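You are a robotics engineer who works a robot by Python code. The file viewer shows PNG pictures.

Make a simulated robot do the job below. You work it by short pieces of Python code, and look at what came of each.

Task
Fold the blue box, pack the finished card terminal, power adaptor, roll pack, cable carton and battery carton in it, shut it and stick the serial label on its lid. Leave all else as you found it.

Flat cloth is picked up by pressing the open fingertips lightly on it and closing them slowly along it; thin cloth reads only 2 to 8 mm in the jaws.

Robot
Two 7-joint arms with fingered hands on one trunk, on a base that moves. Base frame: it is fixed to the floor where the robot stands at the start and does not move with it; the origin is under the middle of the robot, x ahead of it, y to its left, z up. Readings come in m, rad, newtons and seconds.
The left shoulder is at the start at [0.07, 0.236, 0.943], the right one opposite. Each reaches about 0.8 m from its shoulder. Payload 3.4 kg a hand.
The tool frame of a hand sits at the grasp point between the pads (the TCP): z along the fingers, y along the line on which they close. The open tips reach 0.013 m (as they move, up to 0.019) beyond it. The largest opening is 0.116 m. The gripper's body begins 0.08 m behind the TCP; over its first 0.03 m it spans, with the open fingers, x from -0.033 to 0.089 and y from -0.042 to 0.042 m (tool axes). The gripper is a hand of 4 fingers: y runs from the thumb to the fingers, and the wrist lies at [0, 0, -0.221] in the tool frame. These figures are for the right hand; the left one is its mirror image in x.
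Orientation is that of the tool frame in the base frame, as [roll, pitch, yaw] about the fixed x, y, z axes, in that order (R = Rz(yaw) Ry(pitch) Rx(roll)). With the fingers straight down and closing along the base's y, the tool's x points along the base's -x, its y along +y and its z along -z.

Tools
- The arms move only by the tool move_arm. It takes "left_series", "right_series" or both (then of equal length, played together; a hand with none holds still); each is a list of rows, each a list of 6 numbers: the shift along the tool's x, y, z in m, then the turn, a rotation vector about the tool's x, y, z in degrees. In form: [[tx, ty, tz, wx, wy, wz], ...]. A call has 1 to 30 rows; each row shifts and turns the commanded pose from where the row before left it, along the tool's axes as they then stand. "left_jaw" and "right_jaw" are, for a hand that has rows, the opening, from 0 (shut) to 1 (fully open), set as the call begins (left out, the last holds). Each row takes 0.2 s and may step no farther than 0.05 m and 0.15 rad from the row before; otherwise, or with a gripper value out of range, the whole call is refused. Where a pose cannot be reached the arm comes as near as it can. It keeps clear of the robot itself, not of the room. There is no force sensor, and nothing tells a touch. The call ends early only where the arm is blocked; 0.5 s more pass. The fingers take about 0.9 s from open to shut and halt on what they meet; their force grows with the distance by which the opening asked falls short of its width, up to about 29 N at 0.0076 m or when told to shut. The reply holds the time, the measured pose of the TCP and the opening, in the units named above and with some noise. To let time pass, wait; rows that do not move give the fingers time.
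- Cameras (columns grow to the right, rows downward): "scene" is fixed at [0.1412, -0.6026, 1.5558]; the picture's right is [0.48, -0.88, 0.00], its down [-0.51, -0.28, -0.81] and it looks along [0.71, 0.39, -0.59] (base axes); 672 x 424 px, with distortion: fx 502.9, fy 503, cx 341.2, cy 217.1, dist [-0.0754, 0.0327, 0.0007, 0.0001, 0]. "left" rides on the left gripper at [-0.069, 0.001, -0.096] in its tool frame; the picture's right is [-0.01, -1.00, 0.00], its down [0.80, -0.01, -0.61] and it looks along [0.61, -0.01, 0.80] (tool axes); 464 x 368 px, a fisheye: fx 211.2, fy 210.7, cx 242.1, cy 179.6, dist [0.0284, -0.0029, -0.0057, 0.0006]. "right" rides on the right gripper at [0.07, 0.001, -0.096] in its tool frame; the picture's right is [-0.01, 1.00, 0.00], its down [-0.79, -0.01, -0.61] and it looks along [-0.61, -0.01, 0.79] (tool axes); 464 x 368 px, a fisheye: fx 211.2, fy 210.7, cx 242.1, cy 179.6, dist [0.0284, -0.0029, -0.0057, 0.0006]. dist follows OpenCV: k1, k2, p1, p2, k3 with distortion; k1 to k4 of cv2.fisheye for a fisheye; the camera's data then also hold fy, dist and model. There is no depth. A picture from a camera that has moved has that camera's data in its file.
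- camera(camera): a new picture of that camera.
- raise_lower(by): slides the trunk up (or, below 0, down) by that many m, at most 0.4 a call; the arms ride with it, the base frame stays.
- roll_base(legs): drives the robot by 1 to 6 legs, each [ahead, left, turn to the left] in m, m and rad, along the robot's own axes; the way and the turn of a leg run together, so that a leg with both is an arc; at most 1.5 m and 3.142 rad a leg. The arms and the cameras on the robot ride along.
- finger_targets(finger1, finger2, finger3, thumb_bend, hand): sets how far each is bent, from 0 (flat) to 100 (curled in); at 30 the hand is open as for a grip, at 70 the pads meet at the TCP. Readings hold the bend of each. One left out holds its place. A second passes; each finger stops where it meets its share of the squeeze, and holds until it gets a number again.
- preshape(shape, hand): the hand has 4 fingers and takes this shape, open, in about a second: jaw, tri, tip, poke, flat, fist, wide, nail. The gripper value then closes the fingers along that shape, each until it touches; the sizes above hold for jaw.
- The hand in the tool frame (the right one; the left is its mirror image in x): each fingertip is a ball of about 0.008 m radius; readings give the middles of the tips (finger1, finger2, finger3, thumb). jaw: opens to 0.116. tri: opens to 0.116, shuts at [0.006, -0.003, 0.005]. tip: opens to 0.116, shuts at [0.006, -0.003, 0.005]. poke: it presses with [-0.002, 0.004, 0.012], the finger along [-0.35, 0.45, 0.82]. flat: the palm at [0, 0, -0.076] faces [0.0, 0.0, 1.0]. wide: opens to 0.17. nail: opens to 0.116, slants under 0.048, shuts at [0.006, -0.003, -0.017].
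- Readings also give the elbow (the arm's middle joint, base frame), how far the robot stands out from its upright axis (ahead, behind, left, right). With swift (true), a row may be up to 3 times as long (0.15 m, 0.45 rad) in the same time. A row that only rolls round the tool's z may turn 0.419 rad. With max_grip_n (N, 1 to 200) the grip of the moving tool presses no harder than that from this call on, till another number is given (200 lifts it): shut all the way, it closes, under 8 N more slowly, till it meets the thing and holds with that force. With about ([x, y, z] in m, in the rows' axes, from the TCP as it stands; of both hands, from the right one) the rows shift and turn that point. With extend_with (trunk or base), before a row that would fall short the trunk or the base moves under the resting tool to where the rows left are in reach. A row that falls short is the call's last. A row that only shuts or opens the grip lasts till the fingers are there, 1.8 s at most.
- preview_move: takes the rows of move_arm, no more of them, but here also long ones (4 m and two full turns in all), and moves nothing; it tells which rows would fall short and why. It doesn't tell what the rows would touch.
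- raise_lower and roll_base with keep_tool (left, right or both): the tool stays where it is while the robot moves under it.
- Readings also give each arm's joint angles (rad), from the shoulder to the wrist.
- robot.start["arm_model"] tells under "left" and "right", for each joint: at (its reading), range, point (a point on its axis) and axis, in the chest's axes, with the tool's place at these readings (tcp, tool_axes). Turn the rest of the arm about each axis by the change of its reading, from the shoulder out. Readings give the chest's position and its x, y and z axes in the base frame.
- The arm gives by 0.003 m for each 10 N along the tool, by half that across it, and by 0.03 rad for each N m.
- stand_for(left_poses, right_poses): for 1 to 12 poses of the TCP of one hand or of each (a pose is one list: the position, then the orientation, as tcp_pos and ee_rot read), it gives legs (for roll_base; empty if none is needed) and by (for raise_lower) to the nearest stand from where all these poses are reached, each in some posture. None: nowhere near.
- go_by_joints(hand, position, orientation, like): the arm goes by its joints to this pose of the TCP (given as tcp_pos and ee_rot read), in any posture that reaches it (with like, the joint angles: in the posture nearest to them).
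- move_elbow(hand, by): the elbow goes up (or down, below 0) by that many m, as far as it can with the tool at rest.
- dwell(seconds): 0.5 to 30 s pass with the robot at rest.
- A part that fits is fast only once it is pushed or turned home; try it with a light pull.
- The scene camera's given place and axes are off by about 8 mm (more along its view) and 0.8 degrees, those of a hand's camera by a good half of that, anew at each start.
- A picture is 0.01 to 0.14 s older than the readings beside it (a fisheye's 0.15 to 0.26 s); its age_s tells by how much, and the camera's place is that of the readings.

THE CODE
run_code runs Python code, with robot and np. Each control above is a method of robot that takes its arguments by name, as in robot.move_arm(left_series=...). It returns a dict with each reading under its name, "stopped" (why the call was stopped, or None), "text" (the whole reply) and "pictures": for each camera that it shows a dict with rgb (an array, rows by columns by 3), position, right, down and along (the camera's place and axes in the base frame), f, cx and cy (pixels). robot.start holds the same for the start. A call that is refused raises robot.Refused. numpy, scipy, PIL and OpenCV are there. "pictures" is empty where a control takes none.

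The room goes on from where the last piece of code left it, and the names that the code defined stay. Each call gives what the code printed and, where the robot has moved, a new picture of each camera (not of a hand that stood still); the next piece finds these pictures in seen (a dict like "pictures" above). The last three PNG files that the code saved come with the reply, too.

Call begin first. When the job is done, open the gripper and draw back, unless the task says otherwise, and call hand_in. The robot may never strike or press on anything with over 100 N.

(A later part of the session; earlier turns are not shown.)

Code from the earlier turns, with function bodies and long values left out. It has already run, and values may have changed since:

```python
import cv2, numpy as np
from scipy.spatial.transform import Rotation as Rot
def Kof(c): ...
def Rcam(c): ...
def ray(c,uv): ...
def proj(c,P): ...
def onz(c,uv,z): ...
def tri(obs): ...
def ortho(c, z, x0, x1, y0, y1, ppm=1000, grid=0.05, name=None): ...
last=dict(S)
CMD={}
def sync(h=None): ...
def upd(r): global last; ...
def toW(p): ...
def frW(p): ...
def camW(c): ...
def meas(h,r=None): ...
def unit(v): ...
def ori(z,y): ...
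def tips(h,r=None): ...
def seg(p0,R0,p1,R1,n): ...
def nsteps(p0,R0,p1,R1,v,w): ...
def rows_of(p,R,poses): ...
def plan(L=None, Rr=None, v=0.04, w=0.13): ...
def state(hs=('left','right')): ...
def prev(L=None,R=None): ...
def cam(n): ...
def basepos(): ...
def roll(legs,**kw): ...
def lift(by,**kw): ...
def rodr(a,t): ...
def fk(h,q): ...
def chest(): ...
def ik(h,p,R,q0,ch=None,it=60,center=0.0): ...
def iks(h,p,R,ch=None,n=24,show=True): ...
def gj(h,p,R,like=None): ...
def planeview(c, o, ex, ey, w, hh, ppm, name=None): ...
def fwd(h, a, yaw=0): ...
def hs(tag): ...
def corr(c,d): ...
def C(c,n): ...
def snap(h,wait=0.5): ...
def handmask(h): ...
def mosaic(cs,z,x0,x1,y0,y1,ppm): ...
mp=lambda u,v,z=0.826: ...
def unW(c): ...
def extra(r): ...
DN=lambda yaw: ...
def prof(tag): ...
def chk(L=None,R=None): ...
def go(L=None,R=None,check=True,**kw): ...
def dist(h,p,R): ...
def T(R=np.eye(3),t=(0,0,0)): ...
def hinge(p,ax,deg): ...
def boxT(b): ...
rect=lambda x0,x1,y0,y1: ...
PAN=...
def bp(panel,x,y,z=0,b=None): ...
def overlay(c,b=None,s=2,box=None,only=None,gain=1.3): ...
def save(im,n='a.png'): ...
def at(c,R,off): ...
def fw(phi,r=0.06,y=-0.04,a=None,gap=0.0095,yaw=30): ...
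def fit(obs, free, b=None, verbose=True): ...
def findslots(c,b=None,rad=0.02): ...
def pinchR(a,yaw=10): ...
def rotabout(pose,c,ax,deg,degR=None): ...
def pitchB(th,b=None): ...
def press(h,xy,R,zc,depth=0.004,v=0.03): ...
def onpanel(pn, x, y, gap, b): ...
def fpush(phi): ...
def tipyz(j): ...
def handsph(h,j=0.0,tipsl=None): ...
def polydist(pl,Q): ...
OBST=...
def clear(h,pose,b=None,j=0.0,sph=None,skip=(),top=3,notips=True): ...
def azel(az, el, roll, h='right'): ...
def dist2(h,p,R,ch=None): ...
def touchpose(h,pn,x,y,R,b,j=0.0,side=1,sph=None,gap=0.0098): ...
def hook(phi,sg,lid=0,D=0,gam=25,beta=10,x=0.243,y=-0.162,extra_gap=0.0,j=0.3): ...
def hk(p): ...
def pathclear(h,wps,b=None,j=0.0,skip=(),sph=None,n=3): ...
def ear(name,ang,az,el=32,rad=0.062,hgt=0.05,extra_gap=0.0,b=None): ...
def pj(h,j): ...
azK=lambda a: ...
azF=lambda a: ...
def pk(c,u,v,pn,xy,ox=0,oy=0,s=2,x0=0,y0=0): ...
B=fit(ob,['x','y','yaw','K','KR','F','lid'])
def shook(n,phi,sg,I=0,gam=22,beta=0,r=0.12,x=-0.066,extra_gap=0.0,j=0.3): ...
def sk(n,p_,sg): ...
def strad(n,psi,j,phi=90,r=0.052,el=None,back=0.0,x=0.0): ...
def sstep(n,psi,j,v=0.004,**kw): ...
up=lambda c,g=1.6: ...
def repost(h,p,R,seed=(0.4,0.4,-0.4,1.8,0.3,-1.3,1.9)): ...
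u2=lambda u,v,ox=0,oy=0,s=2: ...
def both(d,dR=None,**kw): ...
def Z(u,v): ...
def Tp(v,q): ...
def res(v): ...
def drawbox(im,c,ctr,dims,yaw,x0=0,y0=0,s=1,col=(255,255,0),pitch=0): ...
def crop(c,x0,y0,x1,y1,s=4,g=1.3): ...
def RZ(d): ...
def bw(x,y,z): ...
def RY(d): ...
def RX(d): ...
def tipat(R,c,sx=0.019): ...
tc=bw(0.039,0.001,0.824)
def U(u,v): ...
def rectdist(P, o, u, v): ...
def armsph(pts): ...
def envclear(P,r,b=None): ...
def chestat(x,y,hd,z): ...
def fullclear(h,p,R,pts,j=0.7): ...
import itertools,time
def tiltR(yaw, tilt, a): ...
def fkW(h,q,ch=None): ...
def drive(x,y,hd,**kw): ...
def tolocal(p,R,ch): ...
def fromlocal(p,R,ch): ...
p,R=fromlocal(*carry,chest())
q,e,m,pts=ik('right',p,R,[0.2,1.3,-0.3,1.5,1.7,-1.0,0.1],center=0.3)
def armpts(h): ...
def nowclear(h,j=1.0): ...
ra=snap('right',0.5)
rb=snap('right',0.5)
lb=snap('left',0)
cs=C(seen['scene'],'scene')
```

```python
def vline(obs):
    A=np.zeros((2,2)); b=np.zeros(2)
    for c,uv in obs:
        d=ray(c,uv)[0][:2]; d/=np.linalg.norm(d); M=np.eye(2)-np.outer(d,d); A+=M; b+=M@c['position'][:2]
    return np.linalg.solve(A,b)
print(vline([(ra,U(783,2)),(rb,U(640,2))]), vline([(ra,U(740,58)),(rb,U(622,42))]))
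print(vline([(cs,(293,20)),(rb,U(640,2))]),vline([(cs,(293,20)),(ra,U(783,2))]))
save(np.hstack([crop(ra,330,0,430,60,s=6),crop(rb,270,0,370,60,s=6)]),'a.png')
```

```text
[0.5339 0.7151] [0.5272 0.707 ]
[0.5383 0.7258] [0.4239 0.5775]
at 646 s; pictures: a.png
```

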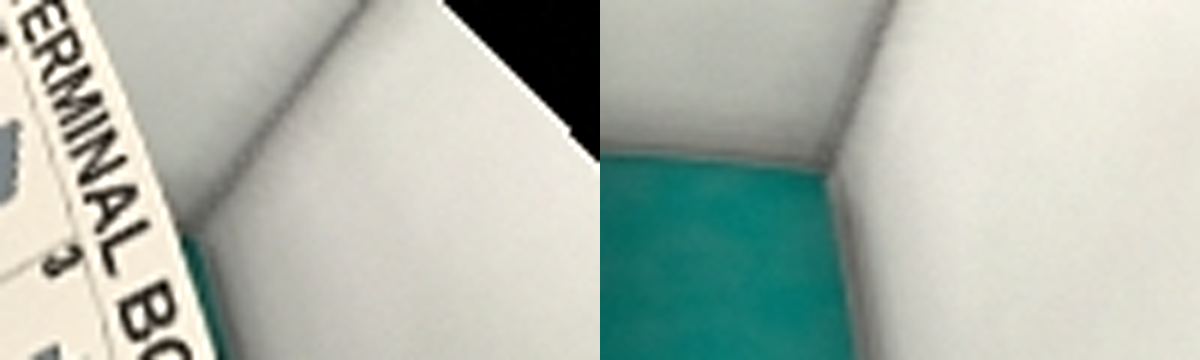

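```python
SIGN=[np.array([0.163,0.245,0.82]),np.array([-0.012,0.415,0]),np.array([0.155,0.003,0.268])]
WALL=0.534
def envclear(P,r,b=None):
    out={}
    out['sign']=(rectdist(P,*SIGN)-r-0.004).min()
    out['wall']=(WALL-P[:,0]-r).min(); out['lwall']=(0.715-P[:,1]-r).min()
    M=boxT(b or B); out['lid']=min((polydist(PAN[k],(P-M[k][:3,3])@M[k][:3,:3])-r).min() for k in('lid','tuck','DL','DR'))
    return out
pA=np.array([0.443,0.386,0.843]); out=[]
for by,cz in itertools.product((0.22,0.29),(1.2,1.27,1.33)):
    ch=chestat(-0.18,by,48,cz)
    for yaw,a,tilt in itertools.product((25,10),(0,10,20),(15,25,35,45)):
        R=tiltR(yaw,tilt,a)
        if dist2('right',pA,R,ch)>0.58: continue
        q,e,m,pts=ik('right',pA,R,[0.6,1.0,-0.9,1.0,1.6,-1.1,0.1],ch,center=0.3,it=30)
        c=fullclear('right',pA,R,pts,0.65); out.append((round(float(min(c.values())),3),by,cz,yaw,a,tilt,round(float(m),2),q.round(2).tolist(),pts[3].round(2).tolist(),{k:round(float(v),3) for k,v in c.items()}))
out.sort(key=lambda o:-o[0])
for o in out[:20]: print(o)
```

```text
(0.023, 0.22, 1.27, 25, 0, 25, 1.08, [0.61, 0.96, -0.88, 1.29, 1.4, -0.93, 0.49], [0.28, 0.06, 1.14], {'sign': 0.024, 'wall': 0.023, 'lwall': 0.286, 'lid': 0.035})
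(0.023, 0.22, 1.27, 25, 0, 35, 1.21, [0.45, 0.98, -0.73, 1.3, 1.56, -0.79, 0.3], [0.26, 0.04, 1.13], {'sign': 0.043, 'wall': 0.023, 'lwall': 0.289, 'lid': 0.024})
(0.023, 0.22, 1.27, 10, 0, 25, 1.08, [0.61, 0.96, -0.88, 1.29, 1.4, -0.93, 0.75], [0.28, 0.06, 1.14], {'sign': 0.024, 'wall': 0.023, 'lwall': 0.288, 'lid': 0.035})
(0.023, 0.22, 1.27, 10, 0, 35, 1.21, [0.45, 0.99, -0.74, 1.31, 1.56, -0.79, 0.56], [0.26, 0.04, 1.13], {'sign': 0.043, 'wall': 0.023, 'lwall': 0.297, 'lid': 0.024})
(0.023, 0.22, 1.33, 25, 0, 35, 1.03, [0.43, 0.82, -0.71, 1.07, 1.57, -0.76, 0.1], [0.25, 0.06, 1.16], {'sign': 0.03, 'wall': 0.023, 'lwall': 0.289, 'lid': 0.055})
(0.023, 0.22, 1.33, 25, 0, 45, 0.97, [0.3, 0.73, -0.45, 1.0, 1.72, -0.77, -0.2], [0.23, 0.06, 1.14], {'sign': 0.047, 'wall': 0.023, 'lwall': 0.292, 'lid': 0.036})
(0.023, 0.22, 1.33, 10, 0, 35, 1.03, [0.43, 0.82, -0.71, 1.07, 1.57, -0.76, 0.37], [0.25, 0.06, 1.16], {'sign': 0.03, 'wall': 0.023, 'lwall': 0.297, 'lid': 0.055})
(0.023, 0.22, 1.33, 10, 0, 45, 0.97, [0.3, 0.73, -0.46, 1.0, 1.72, -0.77, 0.06], [0.23, 0.06, 1.14], {'sign': 0.047, 'wall': 0.023, 'lwall': 0.299, 'lid': 0.037})
(0.023, 0.29, 1.2, 25, 0, 25, 0.92, [0.48, 1.31, -0.78, 1.59, 1.59, -0.94, 0.49], [0.27, 0.05, 1.13], {'sign': 0.024, 'wall': 0.023, 'lwall': 0.286, 'lid': 0.033})
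(0.023, 0.29, 1.2, 25, 0, 35, 0.92, [0.26, 1.36, -0.63, 1.59, 1.82, -0.75, 0.28], [0.26, 0.04, 1.13], {'sign': 0.043, 'wall': 0.023, 'lwall': 0.289, 'lid': 0.025})
(0.023, 0.29, 1.2, 10, 0, 25, 0.92, [0.48, 1.31, -0.78, 1.59, 1.59, -0.94, 0.76], [0.27, 0.05, 1.13], {'sign': 0.024, 'wall': 0.023, 'lwall': 0.288, 'lid': 0.033})
(0.023, 0.29, 1.2, 10, 0, 35, 0.92, [0.26, 1.36, -0.63, 1.59, 1.82, -0.75, 0.54], [0.26, 0.04, 1.13], {'sign': 0.043, 'wall': 0.023, 'lwall': 0.297, 'lid': 0.025})
(0.023, 0.29, 1.27, 25, 0, 35, 1.11, [0.22, 1.16, -0.61, 1.41, 1.75, -0.73, 0.15], [0.26, 0.06, 1.15], {'sign': 0.034, 'wall': 0.023, 'lwall': 0.289, 'lid': 0.052})
(0.023, 0.29, 1.27, 25, 0, 45, 0.98, [-0.0, 1.03, -0.3, 1.35, 1.88, -0.76, -0.12], [0.23, 0.05, 1.12], {'sign': 0.053, 'wall': 0.023, 'lwall': 0.292, 'lid': 0.029})
(0.023, 0.29, 1.27, 10, 0, 35, 1.11, [0.21, 1.16, -0.61, 1.41, 1.75, -0.73, 0.42], [0.26, 0.06, 1.15], {'sign': 0.034, 'wall': 0.023, 'lwall': 0.297, 'lid': 0.052})
(0.023, 0.29, 1.27, 10, 0, 45, 0.99, [-0.0, 1.03, -0.3, 1.35, 1.88, -0.76, 0.14], [0.23, 0.05, 1.12], {'sign': 0.052, 'wall': 0.023, 'lwall': 0.299, 'lid': 0.029})
(0.023, 0.29, 1.33, 25, 0, 45, 1.05, [0.09, 0.83, -0.29, 1.09, 1.82, -0.81, -0.31], [0.22, 0.08, 1.14], {'sign': 0.037, 'wall': 0.023, 'lwall': 0.292, 'lid': 0.05})
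(0.023, 0.29, 1.33, 10, 0, 45, 1.05, [0.09, 0.83, -0.29, 1.09, 1.82, -0.81, -0.05], [0.22, 0.08, 1.14], {'sign': 0.037, 'wall': 0.023, 'lwall': 0.299, 'lid': 0.05})
(0.022, 0.29, 1.33, 25, 0, 35, 1.15, [0.22, 0.97, -0.58, 1.18, 1.71, -0.74, -0.01], [0.24, 0.08, 1.17], {'sign': 0.022, 'wall': 0.023, 'lwall': 0.289, 'lid': 0.073})
(0.022, 0.29, 1.33, 10, 0, 35, 1.15, [0.22, 0.97, -0.58, 1.18, 1.71, -0.74, 0.25], [0.24, 0.08, 1.17], {'sign': 0.022, 'wall': 0.023, 'lwall': 0.297, 'lid': 0.073})
at 646 s; pictures: none, as the robot has not moved
```

```python
p,R=CMD['right']
go(R=[(p+[-0.02,0,0],R)],rj=0.75)
drive(-0.188,0.275,48)
state(); print(nowclear('right',0.75),nowclear('left',0.3))
rc=snap('right',0.5); save(up(rc,1.4),'a.png')
```

```text
right p [0.2959 0.1981 1.2324] err mm [ 1.2 -0.9 -1. ] deg [0.1 0.1 0. ] gap 0.0897 q [ 1.57  2.15 -1.62  1.85  2.2  -1.19  0.39] elb [ 0.02 -0.07  1.42]
base (array([-0.1912,  0.2702]), 0.8420000000000001)
left p [-0.2632  0.4738  0.6716] err mm [0. 0. 0.] deg [0. 0. 0.] gap 0.0346 q [ 0.1   0.46 -1.65  1.03  0.12 -0.57  1.55] elb [-0.37  0.56  1.16]
right p [0.405  0.1806 1.2326] err mm [0. 0. 0.] deg [0. 0. 0.] gap 0.0871 q [ 1.57  2.15 -1.62  1.85  2.2  -1.19  0.39] elb [ 0.13 -0.09  1.42]
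{'sign': 0.143, 'wall': 0.063, 'lwall': 0.485, 'lid': 0.215} {'sign': 0.349, 'wall': 0.726, 'lwall': 0.092, 'lid': 0.442}
at 650 s; pictures: scene, right, left, a.png
```

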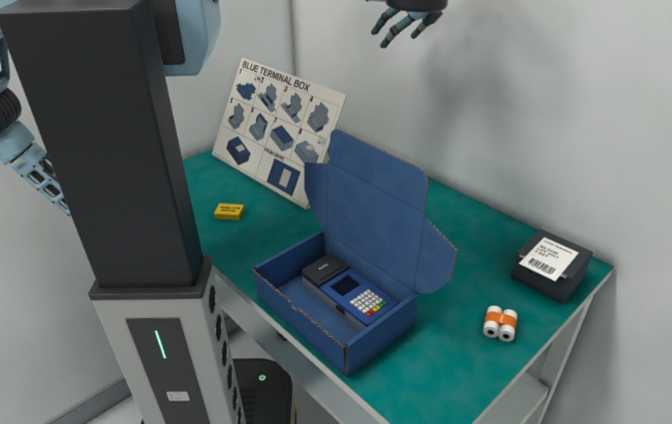

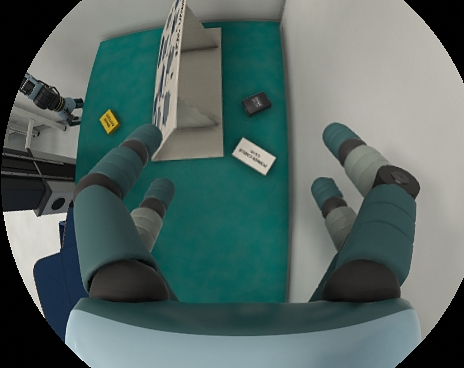

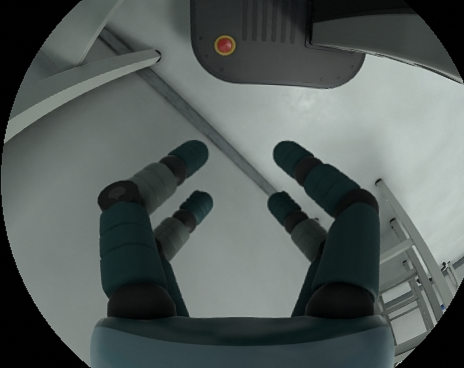

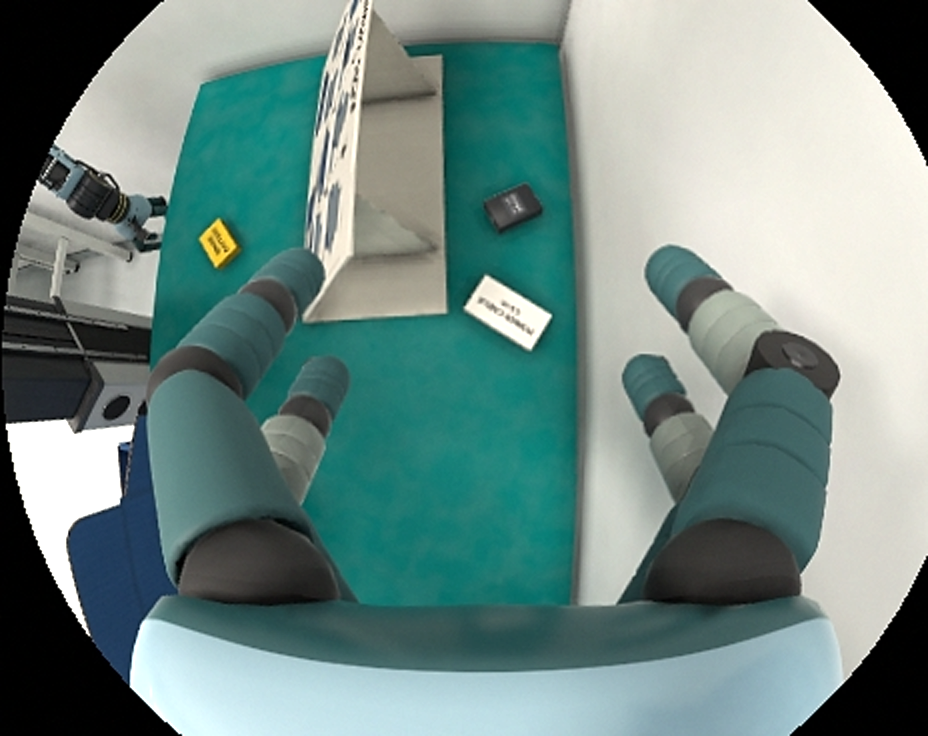

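```python
RA=tiltR(10,35,0)
wp=[((0.42,0.2,1.09),RA)]
print(chk(R=wp))
go(R=wp,v=0.02,w=0.08)
print(nowclear('right',0.75))
c,Cc=chest()
for dz in (-0.1,-0.15):
    p_,R_,pts=fkW('right',last['right_joint angles'],(c+[0,0,dz],Cc)); print(dz,p_.round(3),pts[3].round(2),{k:round(float(v),3) for k,v in fullclear('right',p_,R_,pts,0.75).items()})
```

```text
[]
right p [0.4225 0.1992 1.09  ] err mm [ 2.5 -0.8  0. ] deg [-0.   0.2  0. ] gap 0.0872 q [ 1.54  1.92 -2.01  1.7   2.19 -0.84  0.06] elb [ 0.19 -0.06  1.41]
{'sign': 0.052, 'wall': 0.043, 'lwall': 0.483, 'lid': 0.21}
-0.1 [0.421 0.198 0.991] [ 0.19 -0.07  1.31] {'sign': 0.08, 'wall': 0.045, 'lwall': 0.484, 'lid': 0.11}
-0.15 [0.421 0.198 0.941] [ 0.19 -0.07  1.26] {'sign': 0.084, 'wall': 0.045, 'lwall': 0.484, 'lid': 0.061}
at 652 s; pictures: scene, right
```

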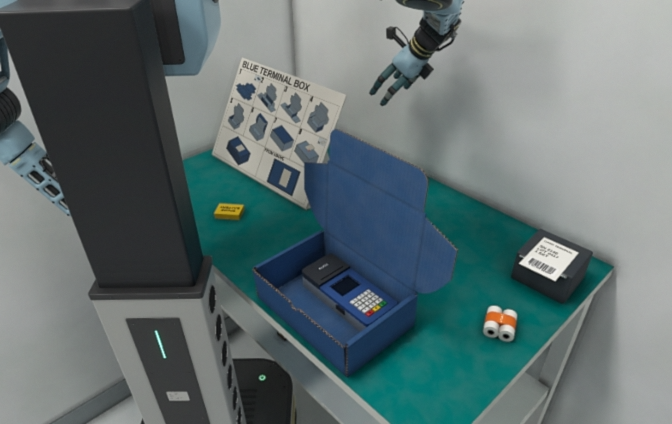

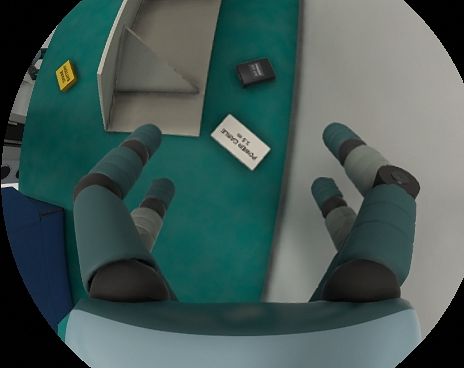

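```python
lift(-0.14)
def goc(h,p1,R1,j,step=0.03,lim=0.012,v=0.02,**kw):
    p0,R0=CMD[h]; p1=np.array(p1,float); rv=Rot.from_matrix(R1@R0.T).as_rotvec()
    n=int(max(1,np.ceil(np.linalg.norm(p1-p0)/step),np.ceil(np.linalg.norm(rv)/0.3)))
    for i in range(1,n+1):
        p=p0+(p1-p0)*i/n; R=Rot.from_rotvec(rv*i/n).as_matrix()@R0
        q,e,m,pts=ik(h,p,R,last[h+'_joint angles']); c=fullclear(h,p,R,pts,j)
        if min(c.values())<lim or e>1e-3: print('STOP predicted',c,e); return False
        go(**{'L' if h=='left' else 'R':[(p,R)]},v=v,quiet=True,**kw)
        c=nowclear(h,j)
        if min(c.values())<lim: print('STOP',c); return False
    print(meas(h)[0].round(4),c,'elbow',armpts(h)[3].round(2),'q',np.round(last[h+'_joint angles'],2)); return True
print(nowclear('right',0.75))
goc('right',(0.43,0.30,0.92),RA,0.75)
rd=snap('right',0.5); save(up(rd,1.5),'a.png')
save(ortho(rd,0.848,0.35,0.55,0.18,0.46,ppm=3500,grid=0.02),'b.png')
```

```text
chest [-0.1864  0.2708  1.2815]
{'sign': 0.082, 'wall': 0.044, 'lwall': 0.483, 'lid': 0.07}
[0.4297 0.3002 0.9194] {'sign': 0.079, 'wall': 0.036, 'lwall': 0.381, 'lid': 0.08} elbow [ 0.25 -0.01  1.27] q [ 1.53  1.61 -2.1   1.65  2.2  -0.61  0.23]
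at 659 s; pictures: scene, right, left, a.png, b.png
```

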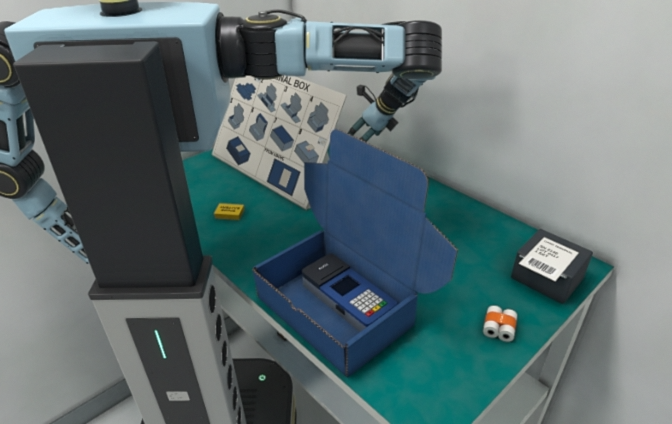

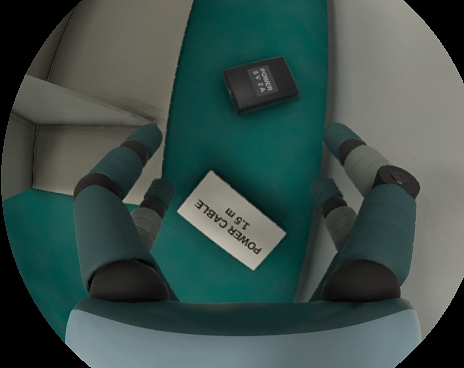

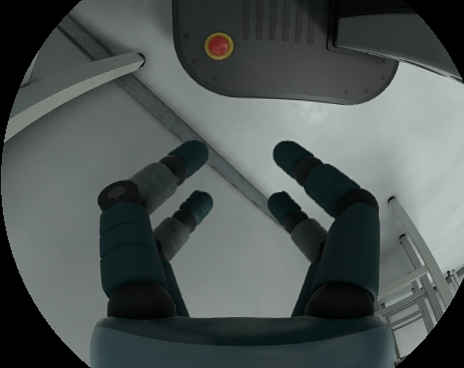

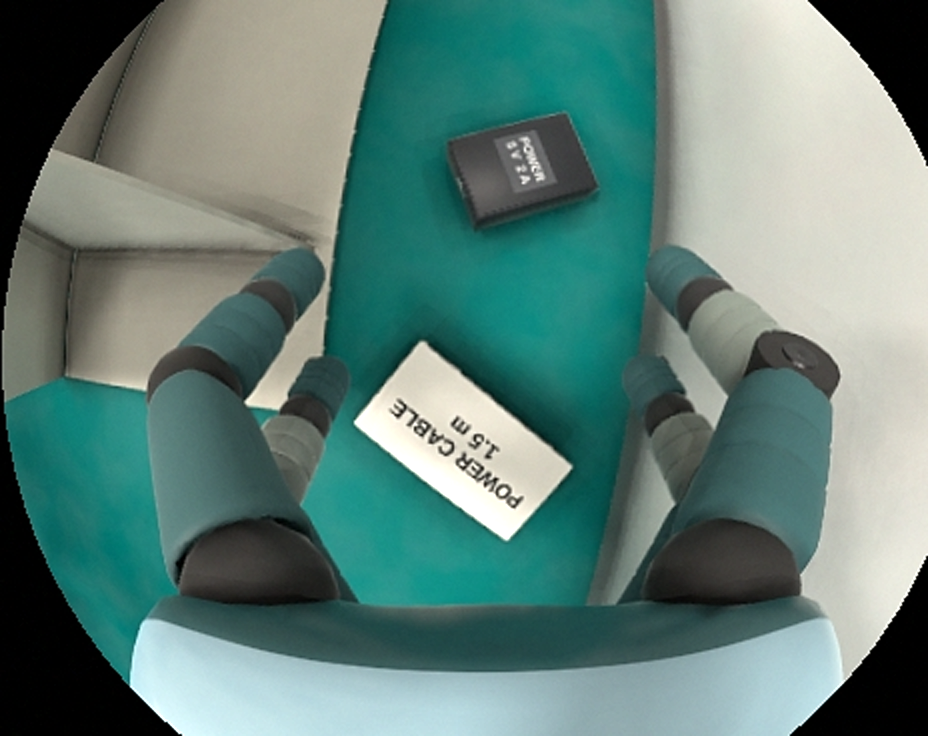

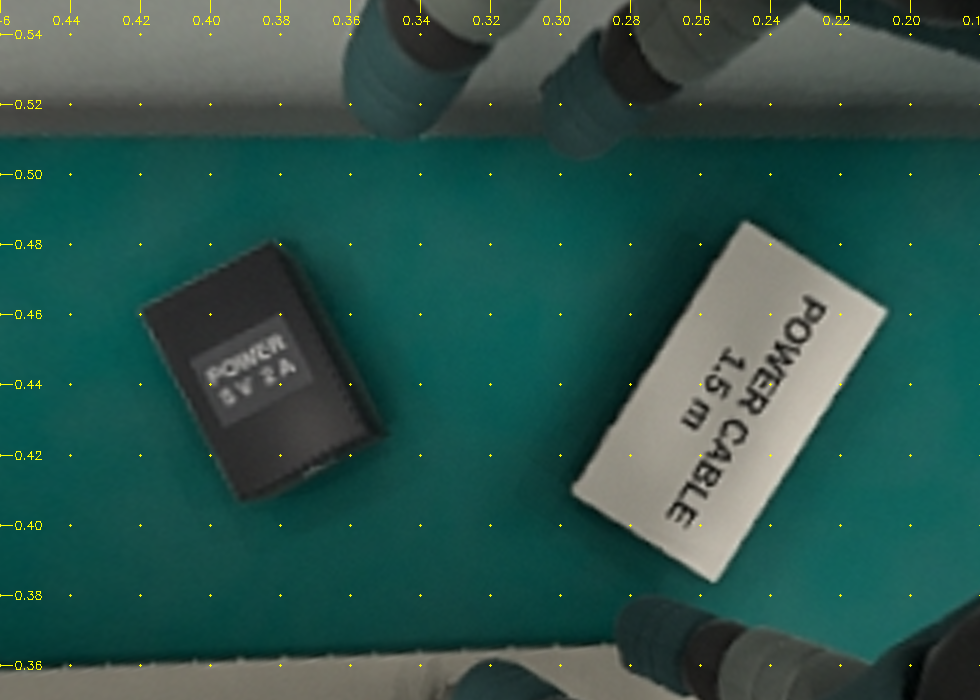

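```python
for n,a,b in [('ad far',(568,113),(527,182)),('ad far2',(448,142),(484,202)),('cab',(423,341),(484,275)),('cab2',(508,540),(532,350)),('cab3',(354,423),(464,311))]:
    print(n,tri([(rd,U(*a)),(rc,U(*b))]))
pA=np.array([0.4445,0.387,0.84]); q0=last['right_joint angles']
for cz in (0,0.04):
  ch=(chest()[0]+[0,0,cz],chest()[1])
  for a,tilt in ((0,0),(0,10),(0,15),(0,20),(15,15),(0,25)):
    R=tiltR(27,tilt,a); q,e,m,pts=ik('right',pA,R,q0,ch)
    T_=pA+handsph('right',0.55)[[9,19,29,39],:3]@R.T
    print(cz,a,tilt,round(e,4),q.round(2),pts[3].round(2),{k:round(float(v),3) for k,v in fullclear('right',pA,R,pts,0.72).items()},T_[:,2].round(3))
```

```text
ad far (array([0.4581, 0.4106, 0.8637]), array([0.0012, 0.0012]))
ad far2 (array([0.4043, 0.4051, 0.8171]), array([0.0013, 0.0013]))
cab (array([0.4065, 0.2967, 0.8351]), array([0.0032, 0.0032]))
cab2 (array([0.4621, 0.2033, 0.8416]), array([0.0012, 0.0012]))
cab3 (array([0.3796, 0.2521, 0.8312]), array([0.0011, 0.0011]))
0 0 0 0.0001 [ 1.42  0.86 -2.11  1.16  1.76 -0.94  0.63] [0.31 0.18 1.24] {'sign': 0.03, 'wall': 0.021, 'lwall': 0.246, 'lid': 0.116} [0.836 0.836 0.836 0.836]
0 0 10 0.0 [ 1.43  0.98 -2.12  1.26  1.83 -0.76  0.54] [0.31 0.15 1.24] {'sign': 0.03, 'wall': 0.021, 'lwall': 0.264, 'lid': 0.111} [0.842 0.836 0.83  0.835]
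0 0 15 0.0 [ 1.43  1.03 -2.14  1.29  1.91 -0.67  0.46] [0.31 0.13 1.24] {'sign': 0.03, 'wall': 0.021, 'lwall': 0.273, 'lid': 0.108} [0.845 0.836 0.827 0.835]
0 0 20 0.0001 [ 1.42  1.07 -2.16  1.31  2.02 -0.58  0.34] [0.3  0.12 1.24] {'sign': 0.029, 'wall': 0.021, 'lwall': 0.281, 'lid': 0.105} [0.848 0.836 0.824 0.835]
0 15 15 0.0 [ 1.41  0.99 -2.12  1.2   2.04 -0.74  0.34] [0.31 0.14 1.24] {'sign': 0.033, 'wall': 0.018, 'lwall': 0.273, 'lid': 0.109} [0.843 0.833 0.829 0.838]
0 0 25 0.0 [ 1.41  1.1  -2.17  1.32  2.17 -0.5   0.18] [0.3  0.11 1.24] {'sign': 0.029, 'wall': 0.021, 'lwall': 0.282, 'lid': 0.103} [0.851 0.836 0.821 0.836]
0.04 0 0 0.0 [ 1.33  0.77 -2.14  1.01  1.84 -0.86  0.56] [0.3  0.2  1.25] {'sign': 0.034, 'wall': 0.021, 'lwall': 0.246, 'lid': 0.145} [0.836 0.836 0.836 0.836]
0.04 0 10 0.0 [ 1.34  0.88 -2.17  1.12  1.96 -0.67  0.45] [0.3  0.17 1.26] {'sign': 0.035, 'wall': 0.021, 'lwall': 0.264, 'lid': 0.14} [0.842 0.836 0.83  0.835]
0.04 0 15 0.0 [ 1.34  0.93 -2.19  1.15  2.06 -0.58  0.34] [0.3  0.16 1.26] {'sign': 0.034, 'wall': 0.021, 'lwall': 0.273, 'lid': 0.138} [0.845 0.836 0.827 0.835]
0.04 0 20 0.0 [ 1.33  0.97 -2.19  1.17  2.19 -0.5   0.2 ] [0.3  0.15 1.26] {'sign': 0.031, 'wall': 0.021, 'lwall': 0.281, 'lid': 0.135} [0.848 0.836 0.824 0.835]
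0.04 15 15 0.0 [ 1.31  0.89 -2.16  1.05  2.19 -0.67  0.22] [0.3  0.17 1.26] {'sign': 0.038, 'wall': 0.018, 'lwall': 0.273, 'lid': 0.138} [0.843 0.833 0.829 0.838]
0.04 0 25 0.0 [ 1.29  1.   -2.16  1.18  2.37 -0.45  0.  ] [0.3  0.14 1.26] {'sign': 0.029, 'wall': 0.021, 'lwall': 0.282, 'lid': 0.132} [0.851 0.836 0.821 0.836]
at 659 s; pictures: none, as the robot has not moved
```

```python
RA=DN(27)
ok=goc('right',(0.44,0.33,0.90),tiltR(27,15,0),0.75,step=0.02)
if ok: ok=goc('right',(0.4435,0.386,0.885),RA,0.75,step=0.02)
re=snap('right',0.5)
a=up(re,1.5); drawbox(a,re,(0.4445,0.387,0.82),(0.061,0.042,0.028),27.4,0,0,2,(255,0,0)); drawbox(a,re,(0.435,0.2517,0.82),(0.092,0.048,0.028),-32.7,0,0,2,(255,0,0)); save(a,'a.png')
```

```text
[0.4405 0.33   0.8995] {'sign': 0.057, 'wall': 0.025, 'lwall': 0.331, 'lid': 0.096} elbow [0.29 0.05 1.27] q [ 1.55  1.34 -2.08  1.57  1.74 -0.82  0.49]
[0.4424 0.3864 0.8846] {'sign': 0.055, 'wall': 0.023, 'lwall': 0.247, 'lid': 0.118} elbow [0.31 0.16 1.26] q [ 1.53  0.95 -2.11  1.3   1.72 -1.02  0.68]
at 664 s; pictures: scene, right, a.png
```

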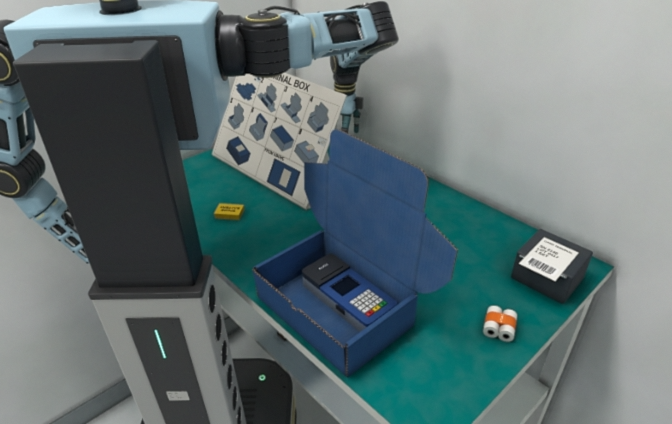

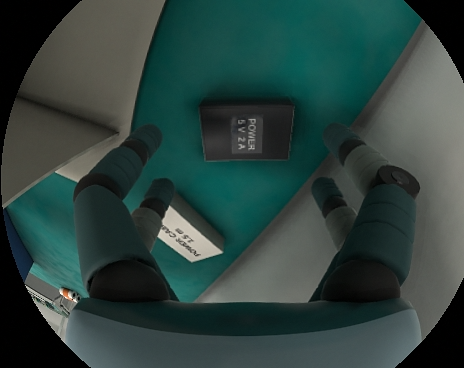

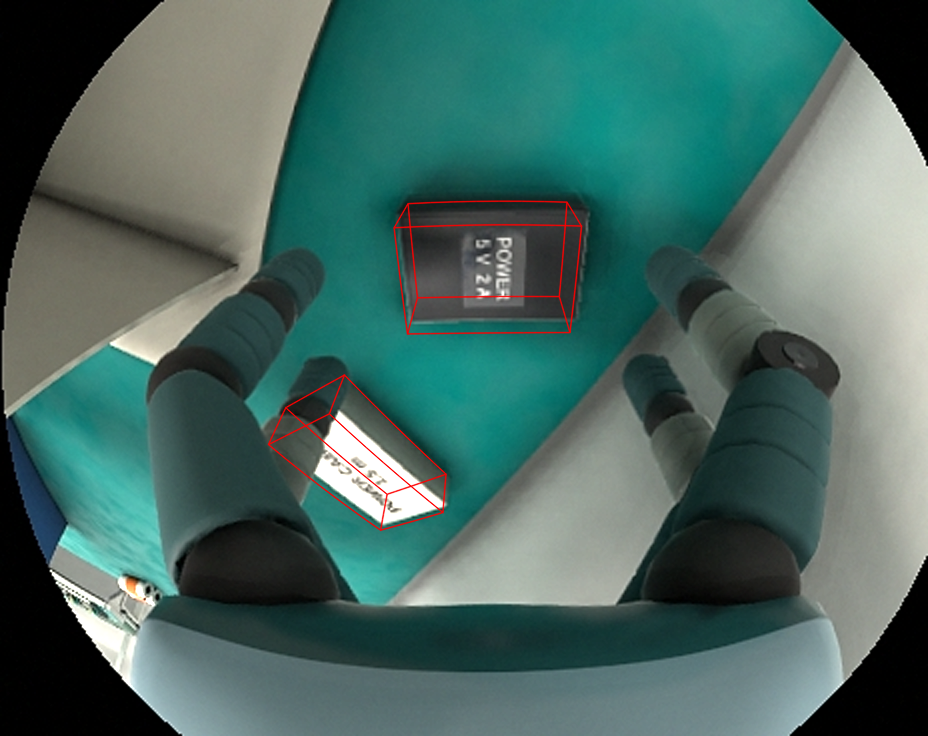

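```python
P=[]
for a,b in [((398,214),(448,142)),((589,212),(568,113)),((578,319),(598,186)),((409,322),(478,220))]:
    r=tri([(re,U(*a)),(rd,U(*b))]); print(r); P.append(r[0])
P=np.array(P); print(P.mean(0),np.linalg.norm(P[1]-P[0]),np.linalg.norm(P[2]-P[1]))
for a,b in [((445,508),(573,466)),((384,526),(508,540))]: print(tri([(re,U(*a)),(rd,U(*b))]))
```

```text
(array([0.4068, 0.3941, 0.8414]), array([0.0002, 0.0002]))
(array([0.4641, 0.424 , 0.8415]), array([0.0001, 0.0001]))
(array([0.4839, 0.3859, 0.8412]), array([0.0004, 0.0004]))
(array([0.4266, 0.3558, 0.8424]), array([0.0002, 0.0002]))
[0.4453 0.3899 0.8416] 0.06456444115850192 0.042955079514066206
(array([0.4885, 0.2464, 0.8443]), array([0.0001, 0.0001]))
(array([0.4631, 0.2043, 0.8432]), array([0.0001, 0.0001]))
at 664 s; pictures: none, as the robot has not moved
```

```python
RA=DN(27.6)
ok=goc('right',(0.4458,0.390,0.86),RA,0.75,step=0.02,v=0.01)
if ok: ok=goc('right',(0.4458,0.390,0.8375),RA,0.75,step=0.012,v=0.01)
ims=[snap('right',0.5)['rgb']]
if ok:
    for j in (0.6,0.5):
        go(R=[(None,None)],rj=j,check=False,quiet=True,max_grip_n=200); c=snap('right',0.5); ims.append(c['rgb']); print(j,np.array(last['right_fingertips']).round(4)[:,1],last['right_finger_gap'])
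save(np.hstack(ims),'a.png'); print(tips('right'))
```

```text
[0.448  0.3909 0.8592] {'sign': 0.043, 'wall': 0.017, 'lwall': 0.242, 'lid': 0.12} elbow [0.31 0.18 1.25] q [ 1.45  0.89 -2.09  1.19  1.74 -0.98  0.63]
[0.4463 0.3909 0.8366] {'sign': 0.031, 'wall': 0.019, 'lwall': 0.242, 'lid': 0.117} elbow [0.31 0.18 1.24] q [ 1.44  0.85 -2.14  1.15  1.79 -0.93  0.61]
0.6 [ 0.0432  0.0433 -0.0424 -0.0422] 0.0701
0.5 [ 0.0376  0.0382 -0.0377 -0.038 ] 0.0595
[[0.4711 0.4246 0.8315]
 [0.489  0.3914 0.8316]
 [0.4216 0.3566 0.831 ]
 [0.4043 0.3891 0.8318]]
at 672 s; pictures: scene, right, a.png
```

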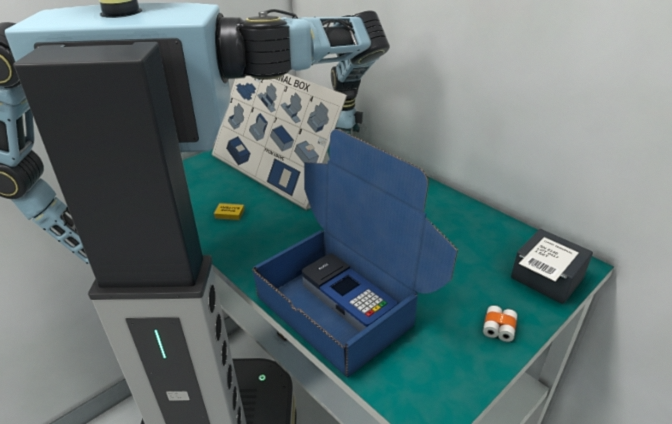

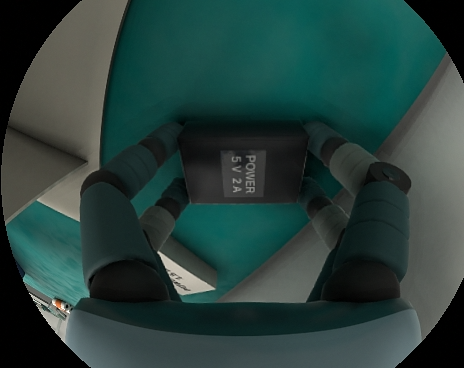

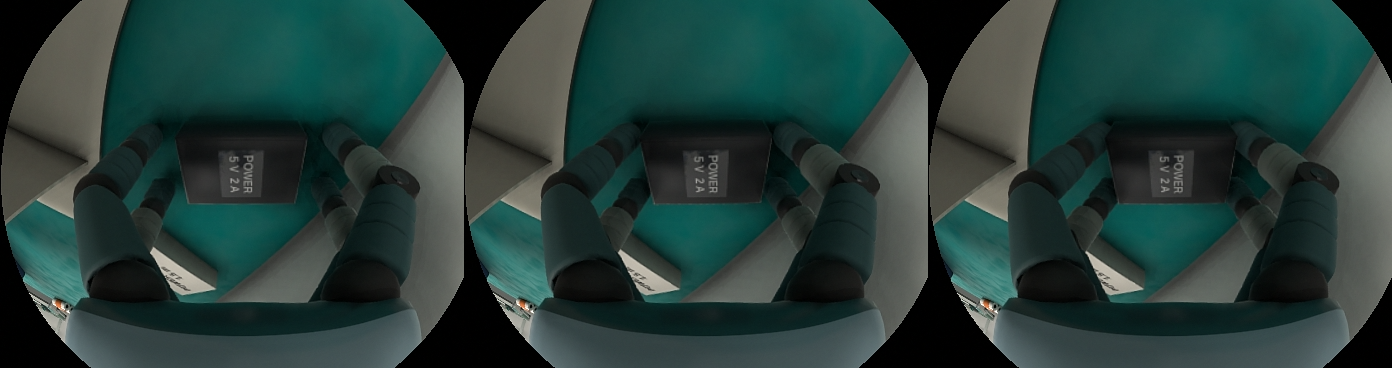

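```python
pj('right',0.46); c=snap('right',0.5); ims=[c['rgb']]; print(np.array(last['right_fingertips']).round(4)[:,1],last['right_finger_gap'])
goc('right',(0.4435,0.389,0.88),RA,0.5,step=0.022,v=0.008)
c=snap('right',0.5); ims.append(c['rgb']); print(np.array(last['right_fingertips']).round(4)[:,1],last['right_finger_gap'])
save(np.hstack(ims),'a.png')
```

```text
[ 0.0369  0.0373 -0.037  -0.0372] 0.0578
[0.4431 0.3883 0.8809] {'sign': 0.054, 'wall': 0.025, 'lwall': 0.245, 'lid': 0.117} elbow [0.31 0.16 1.26] q [ 1.54  0.93 -2.13  1.28  1.74 -1.01  0.66]
[ 0.0369  0.0373 -0.037  -0.0372] 0.058
at 676 s; pictures: scene, right, a.png
```

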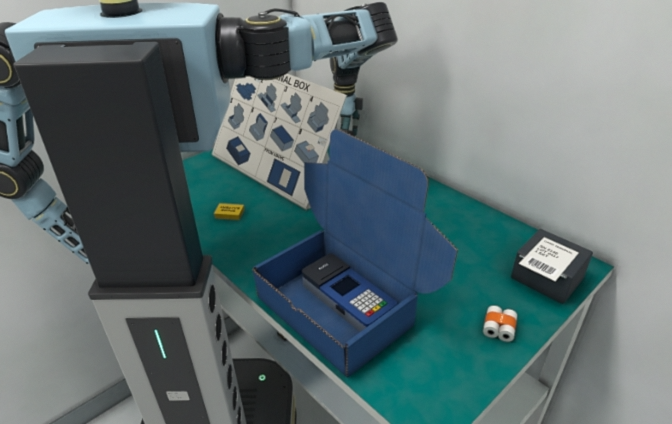

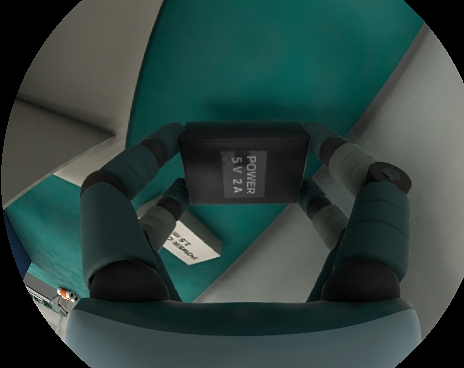

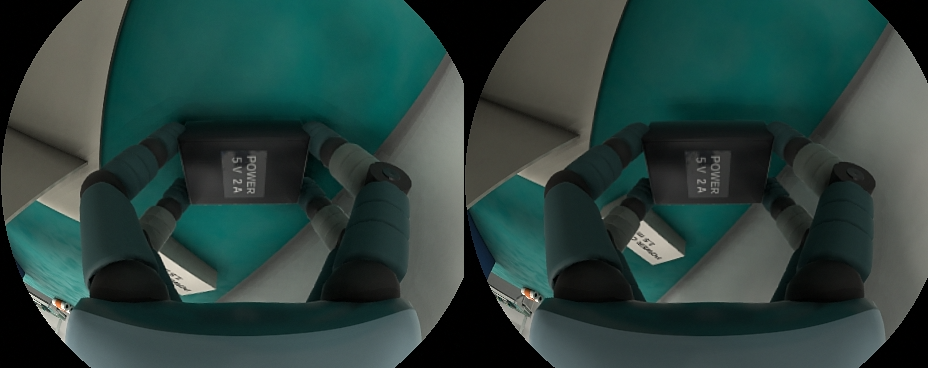

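```python
ok=goc('right',(0.435,0.30,0.92),DN(35),0.5,step=0.03,v=0.02)
if ok: ok=goc('right',(0.42,0.19,0.98),DN(50),0.5,step=0.04,v=0.02)
if ok:
    lift(0.14)
    ok=goc('right',(0.40,0.17,1.19),DN(60),0.5,step=0.04,v=0.02)
if ok:
    c,Cc=chest()
    for dx in (-0.1,-0.2,-0.3,-0.4):
        p_,R_,pts=fkW('right',last['right_joint angles'],(c+[dx,0,0],Cc)); print(dx,p_.round(3),pts[3].round(2),{k:round(float(v),3) for k,v in fullclear('right',p_,R_,pts,0.5).items()})
print(last['right_finger_gap'])
```

```text
[0.4358 0.299  0.9206] {'sign': 0.069, 'wall': 0.034, 'lwall': 0.339, 'lid': 0.101} elbow [0.29 0.06 1.28] q [ 1.68  1.3  -2.13  1.6   1.6  -1.11  0.51]
[0.42   0.1892 0.9797] {'sign': 0.028, 'wall': 0.055, 'lwall': 0.461, 'lid': 0.072} elbow [ 0.22 -0.04  1.26] q [ 1.78  1.76 -1.99  1.85  1.47 -1.38  0.08]
chest [-0.1851  0.2711  1.4203]
[0.4012 0.169  1.1917] {'sign': 0.124, 'wall': 0.079, 'lwall': 0.481, 'lid': 0.204} elbow [ 0.2  -0.06  1.4 ] q [ 1.84  1.9  -1.79  1.99  1.5  -1.63 -0.12]
-0.1 [0.3   0.168 1.194] [ 0.1  -0.06  1.4 ] {'sign': 0.098, 'wall': 0.18, 'lwall': 0.482, 'lid': 0.193}
-0.2 [0.2   0.168 1.194] [-0.   -0.06  1.4 ] {'sign': 0.131, 'wall': 0.28, 'lwall': 0.482, 'lid': 0.121}
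-0.3 [0.1   0.168 1.194] [-0.1  -0.06  1.4 ] {'sign': 0.205, 'wall': 0.38, 'lwall': 0.482, 'lid': 0.085}
-0.4 [0.    0.168 1.194] [-0.2  -0.06  1.4 ] {'sign': 0.29, 'wall': 0.48, 'lwall': 0.482, 'lid': 0.127}
0.0577
at 687 s; pictures: scene, right, left
```

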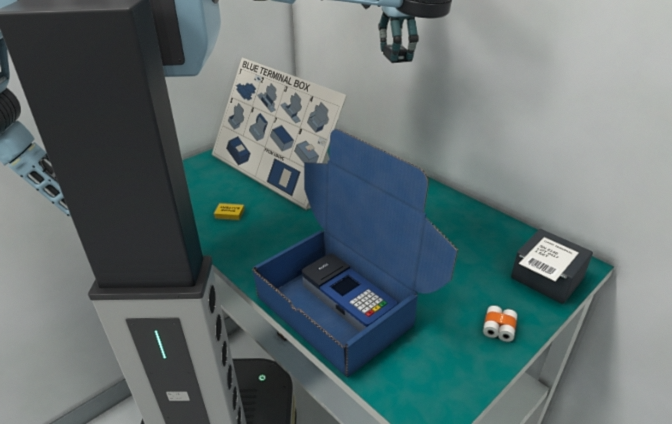

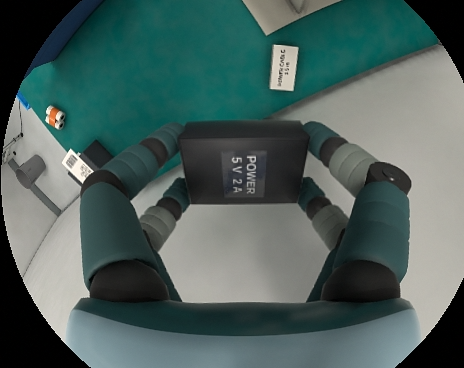

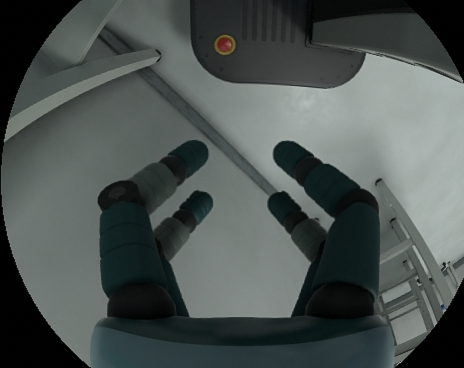

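```python
drive(-0.60,0.27,48)
drive(-0.56,0.12,12)
state(['right']); print(nowclear('right',0.5))
RB=DN(89.4)
pAd=bw(-0.030,-0.052,0.8415)
OBST['terminal']=(tuple(bw(0.039,0.001,0.846)),(0.042,0.095,0.024))
for j in (0.5,0.6): print(clear('right',(pAd,RB),j=j,top=4))
c,Cc=chest()
for dz in (0,-0.1,-0.2): print(dz,dist2('right',pAd,RB,(c+[0,0,dz],Cc)))
```

```text
base (array([-0.5946,  0.2764]), 0.837)
base (array([-0.5593,  0.1132]), 0.205)
right p [-0.1471 -0.3163  1.1929] err mm [0. 0. 0.] deg [0. 0. 0.] gap 0.0577 q [ 1.84  1.9  -1.79  1.99  1.5  -1.63 -0.12] elb [-0.45 -0.38  1.4 ]
{'sign': 0.67, 'wall': 0.615, 'lwall': 0.754, 'lid': 0.235}
[(-0.9, 'terminal', 'dist'), (5.1, 'base', 'tip'), (8.9, 'IR', 'prox'), (9.0, 'table', 'tip')]
[(-1.0, 'terminal', 'dist'), (5.1, 'base', 'tip'), (7.1, 'IR', 'prox'), (9.0, 'table', 'tip')]
0 0.5358710291550625
-0.1 0.47499861040607866
-0.2 0.42905663948679984
at 693 s; pictures: scene, right, left
```

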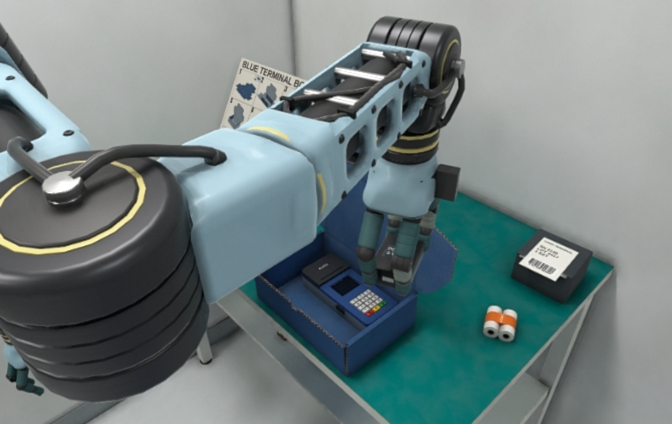

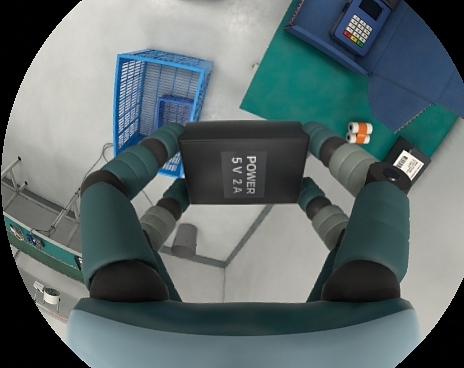

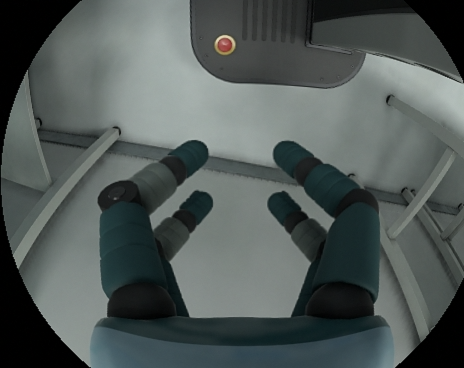

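```python
lift(-0.15)
pAd=bw(-0.036,-0.052,0.8415)
wp=[((-0.10,-0.2,1.02),DN(60)),(pAd+[0,0,0.12],RB)]
print(pathclear('right',wp,j=0.5))
go(R=wp,v=0.025,w=0.09)
c=snap('right',0.5); cs=snap('scene',0)
a=overlay(c); drawbox(a,c,tc,(0.19,0.08,0.04),89.4,0,0,2,(255,0,0)); save(a,'a.png')
```

```text
chest [-0.5585  0.1163  1.2688]
[(56.6, 'GR', 'tip', 0.96), (56.6, 'IR', 'tip', 0.96), (57.8, 'F', 'tip', 0.96)]
right p [-0.0522 -0.1107  0.9617] err mm [-0.1  1.4  0.2] deg [ 0.1 -0.   0.1] gap 0.0577 q [ 1.62  1.17 -1.91  1.82  1.52 -1.28 -0.71] elb [-0.27 -0.31  1.27]
at 699 s; pictures: scene, right, left, a.png
```

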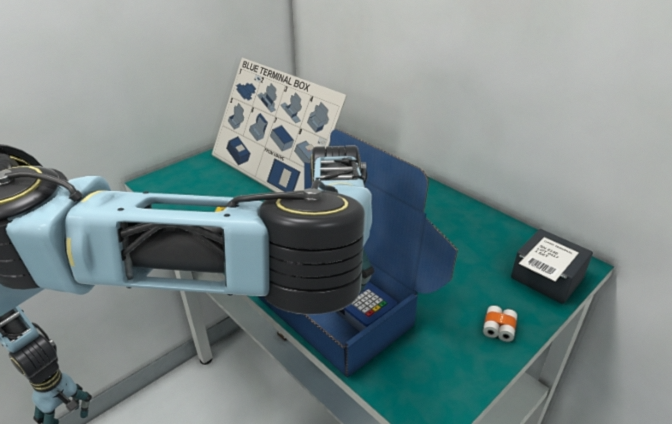

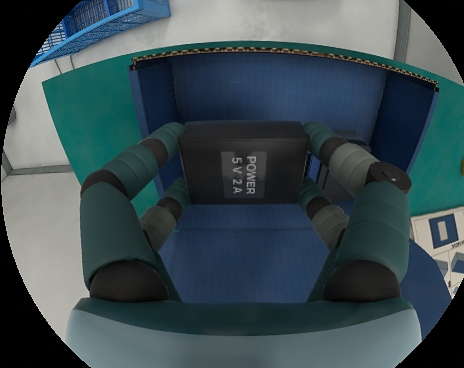

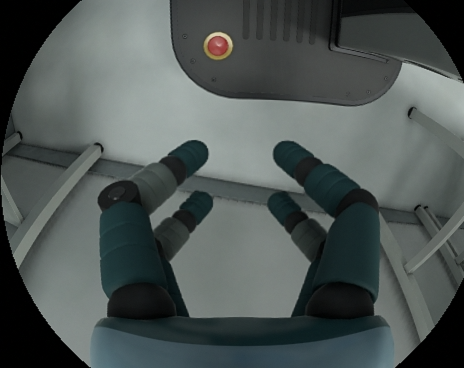

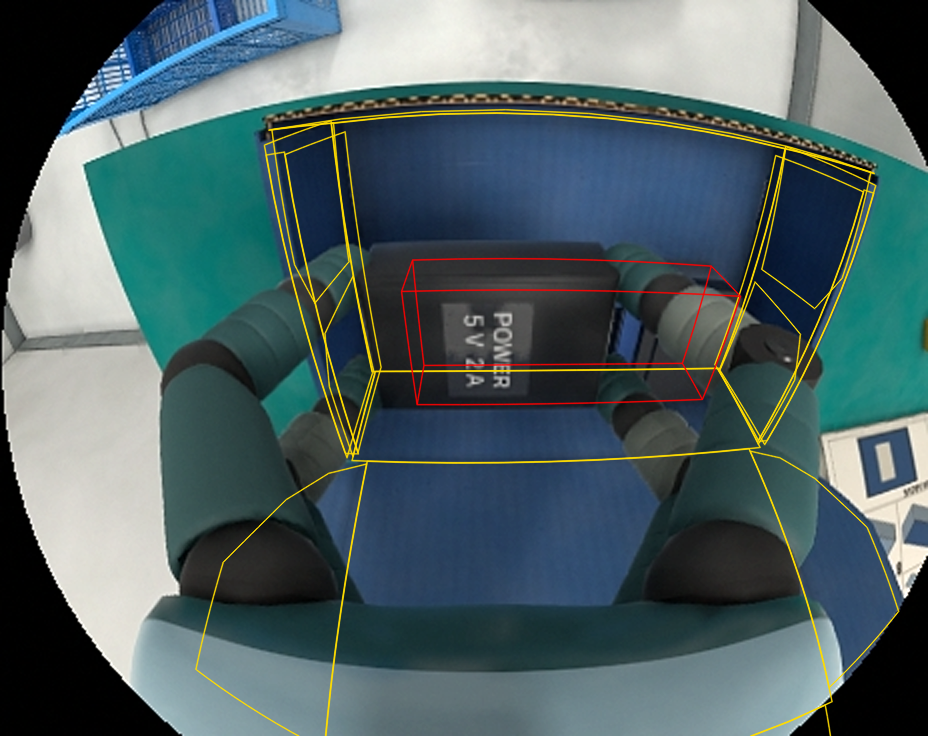

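```python
pAd=bw(-0.039,-0.052,0.8408)
go(R=[(pAd+[0,0,0.1],RB),(pAd+[0,0,0.015],RB)],v=0.015)
c0=snap('right',0.5)
go(R=[(pAd,RB)],v=0.005)
pj('right',0.62); upd(robot.dwell(seconds=0.5))
go(R=[(pAd+[0,0,0.03],RB),(pAd+[0,0.01,0.11],RB)],v=0.015)
c=snap('right',0.5)
a=overlay(c); drawbox(a,c,tc,(0.19,0.08,0.04),89.4,0,0,2,(255,0,0)); drawbox(a,c,bw(-0.039,-0.052,0.824),(0.061,0.041,0.023),89.4,0,0,2,(255,0,0)); save(a,'a.png'); save(overlay(c0),'b.png')
```

```text
right p [-0.0554 -0.1112  0.8545] err mm [-0.3  0.9 -1.3] deg [ 0.3 -0.   0.1] gap 0.0577 q [ 1.47  1.05 -2.04  1.67  1.45 -1.02 -0.7 ] elb [-0.25 -0.29  1.24]
right p [-0.0551 -0.1104  0.841 ] err mm [-0.   1.7  0.2] deg [ 0.1 -0.   0.1] gap 0.0576 q [ 1.43  1.03 -2.04  1.63  1.45 -0.98 -0.7 ] elb [-0.24 -0.29  1.23]
right p [-0.055  -0.102   0.9495] err mm [ 0.   0.1 -1.3] deg [ 0.3 -0.1  0.1] gap 0.0713 q [ 1.61  1.15 -1.92  1.82  1.51 -1.26 -0.68] elb [-0.26 -0.31  1.27]
at 707 s; pictures: scene, right, a.png, b.png
```

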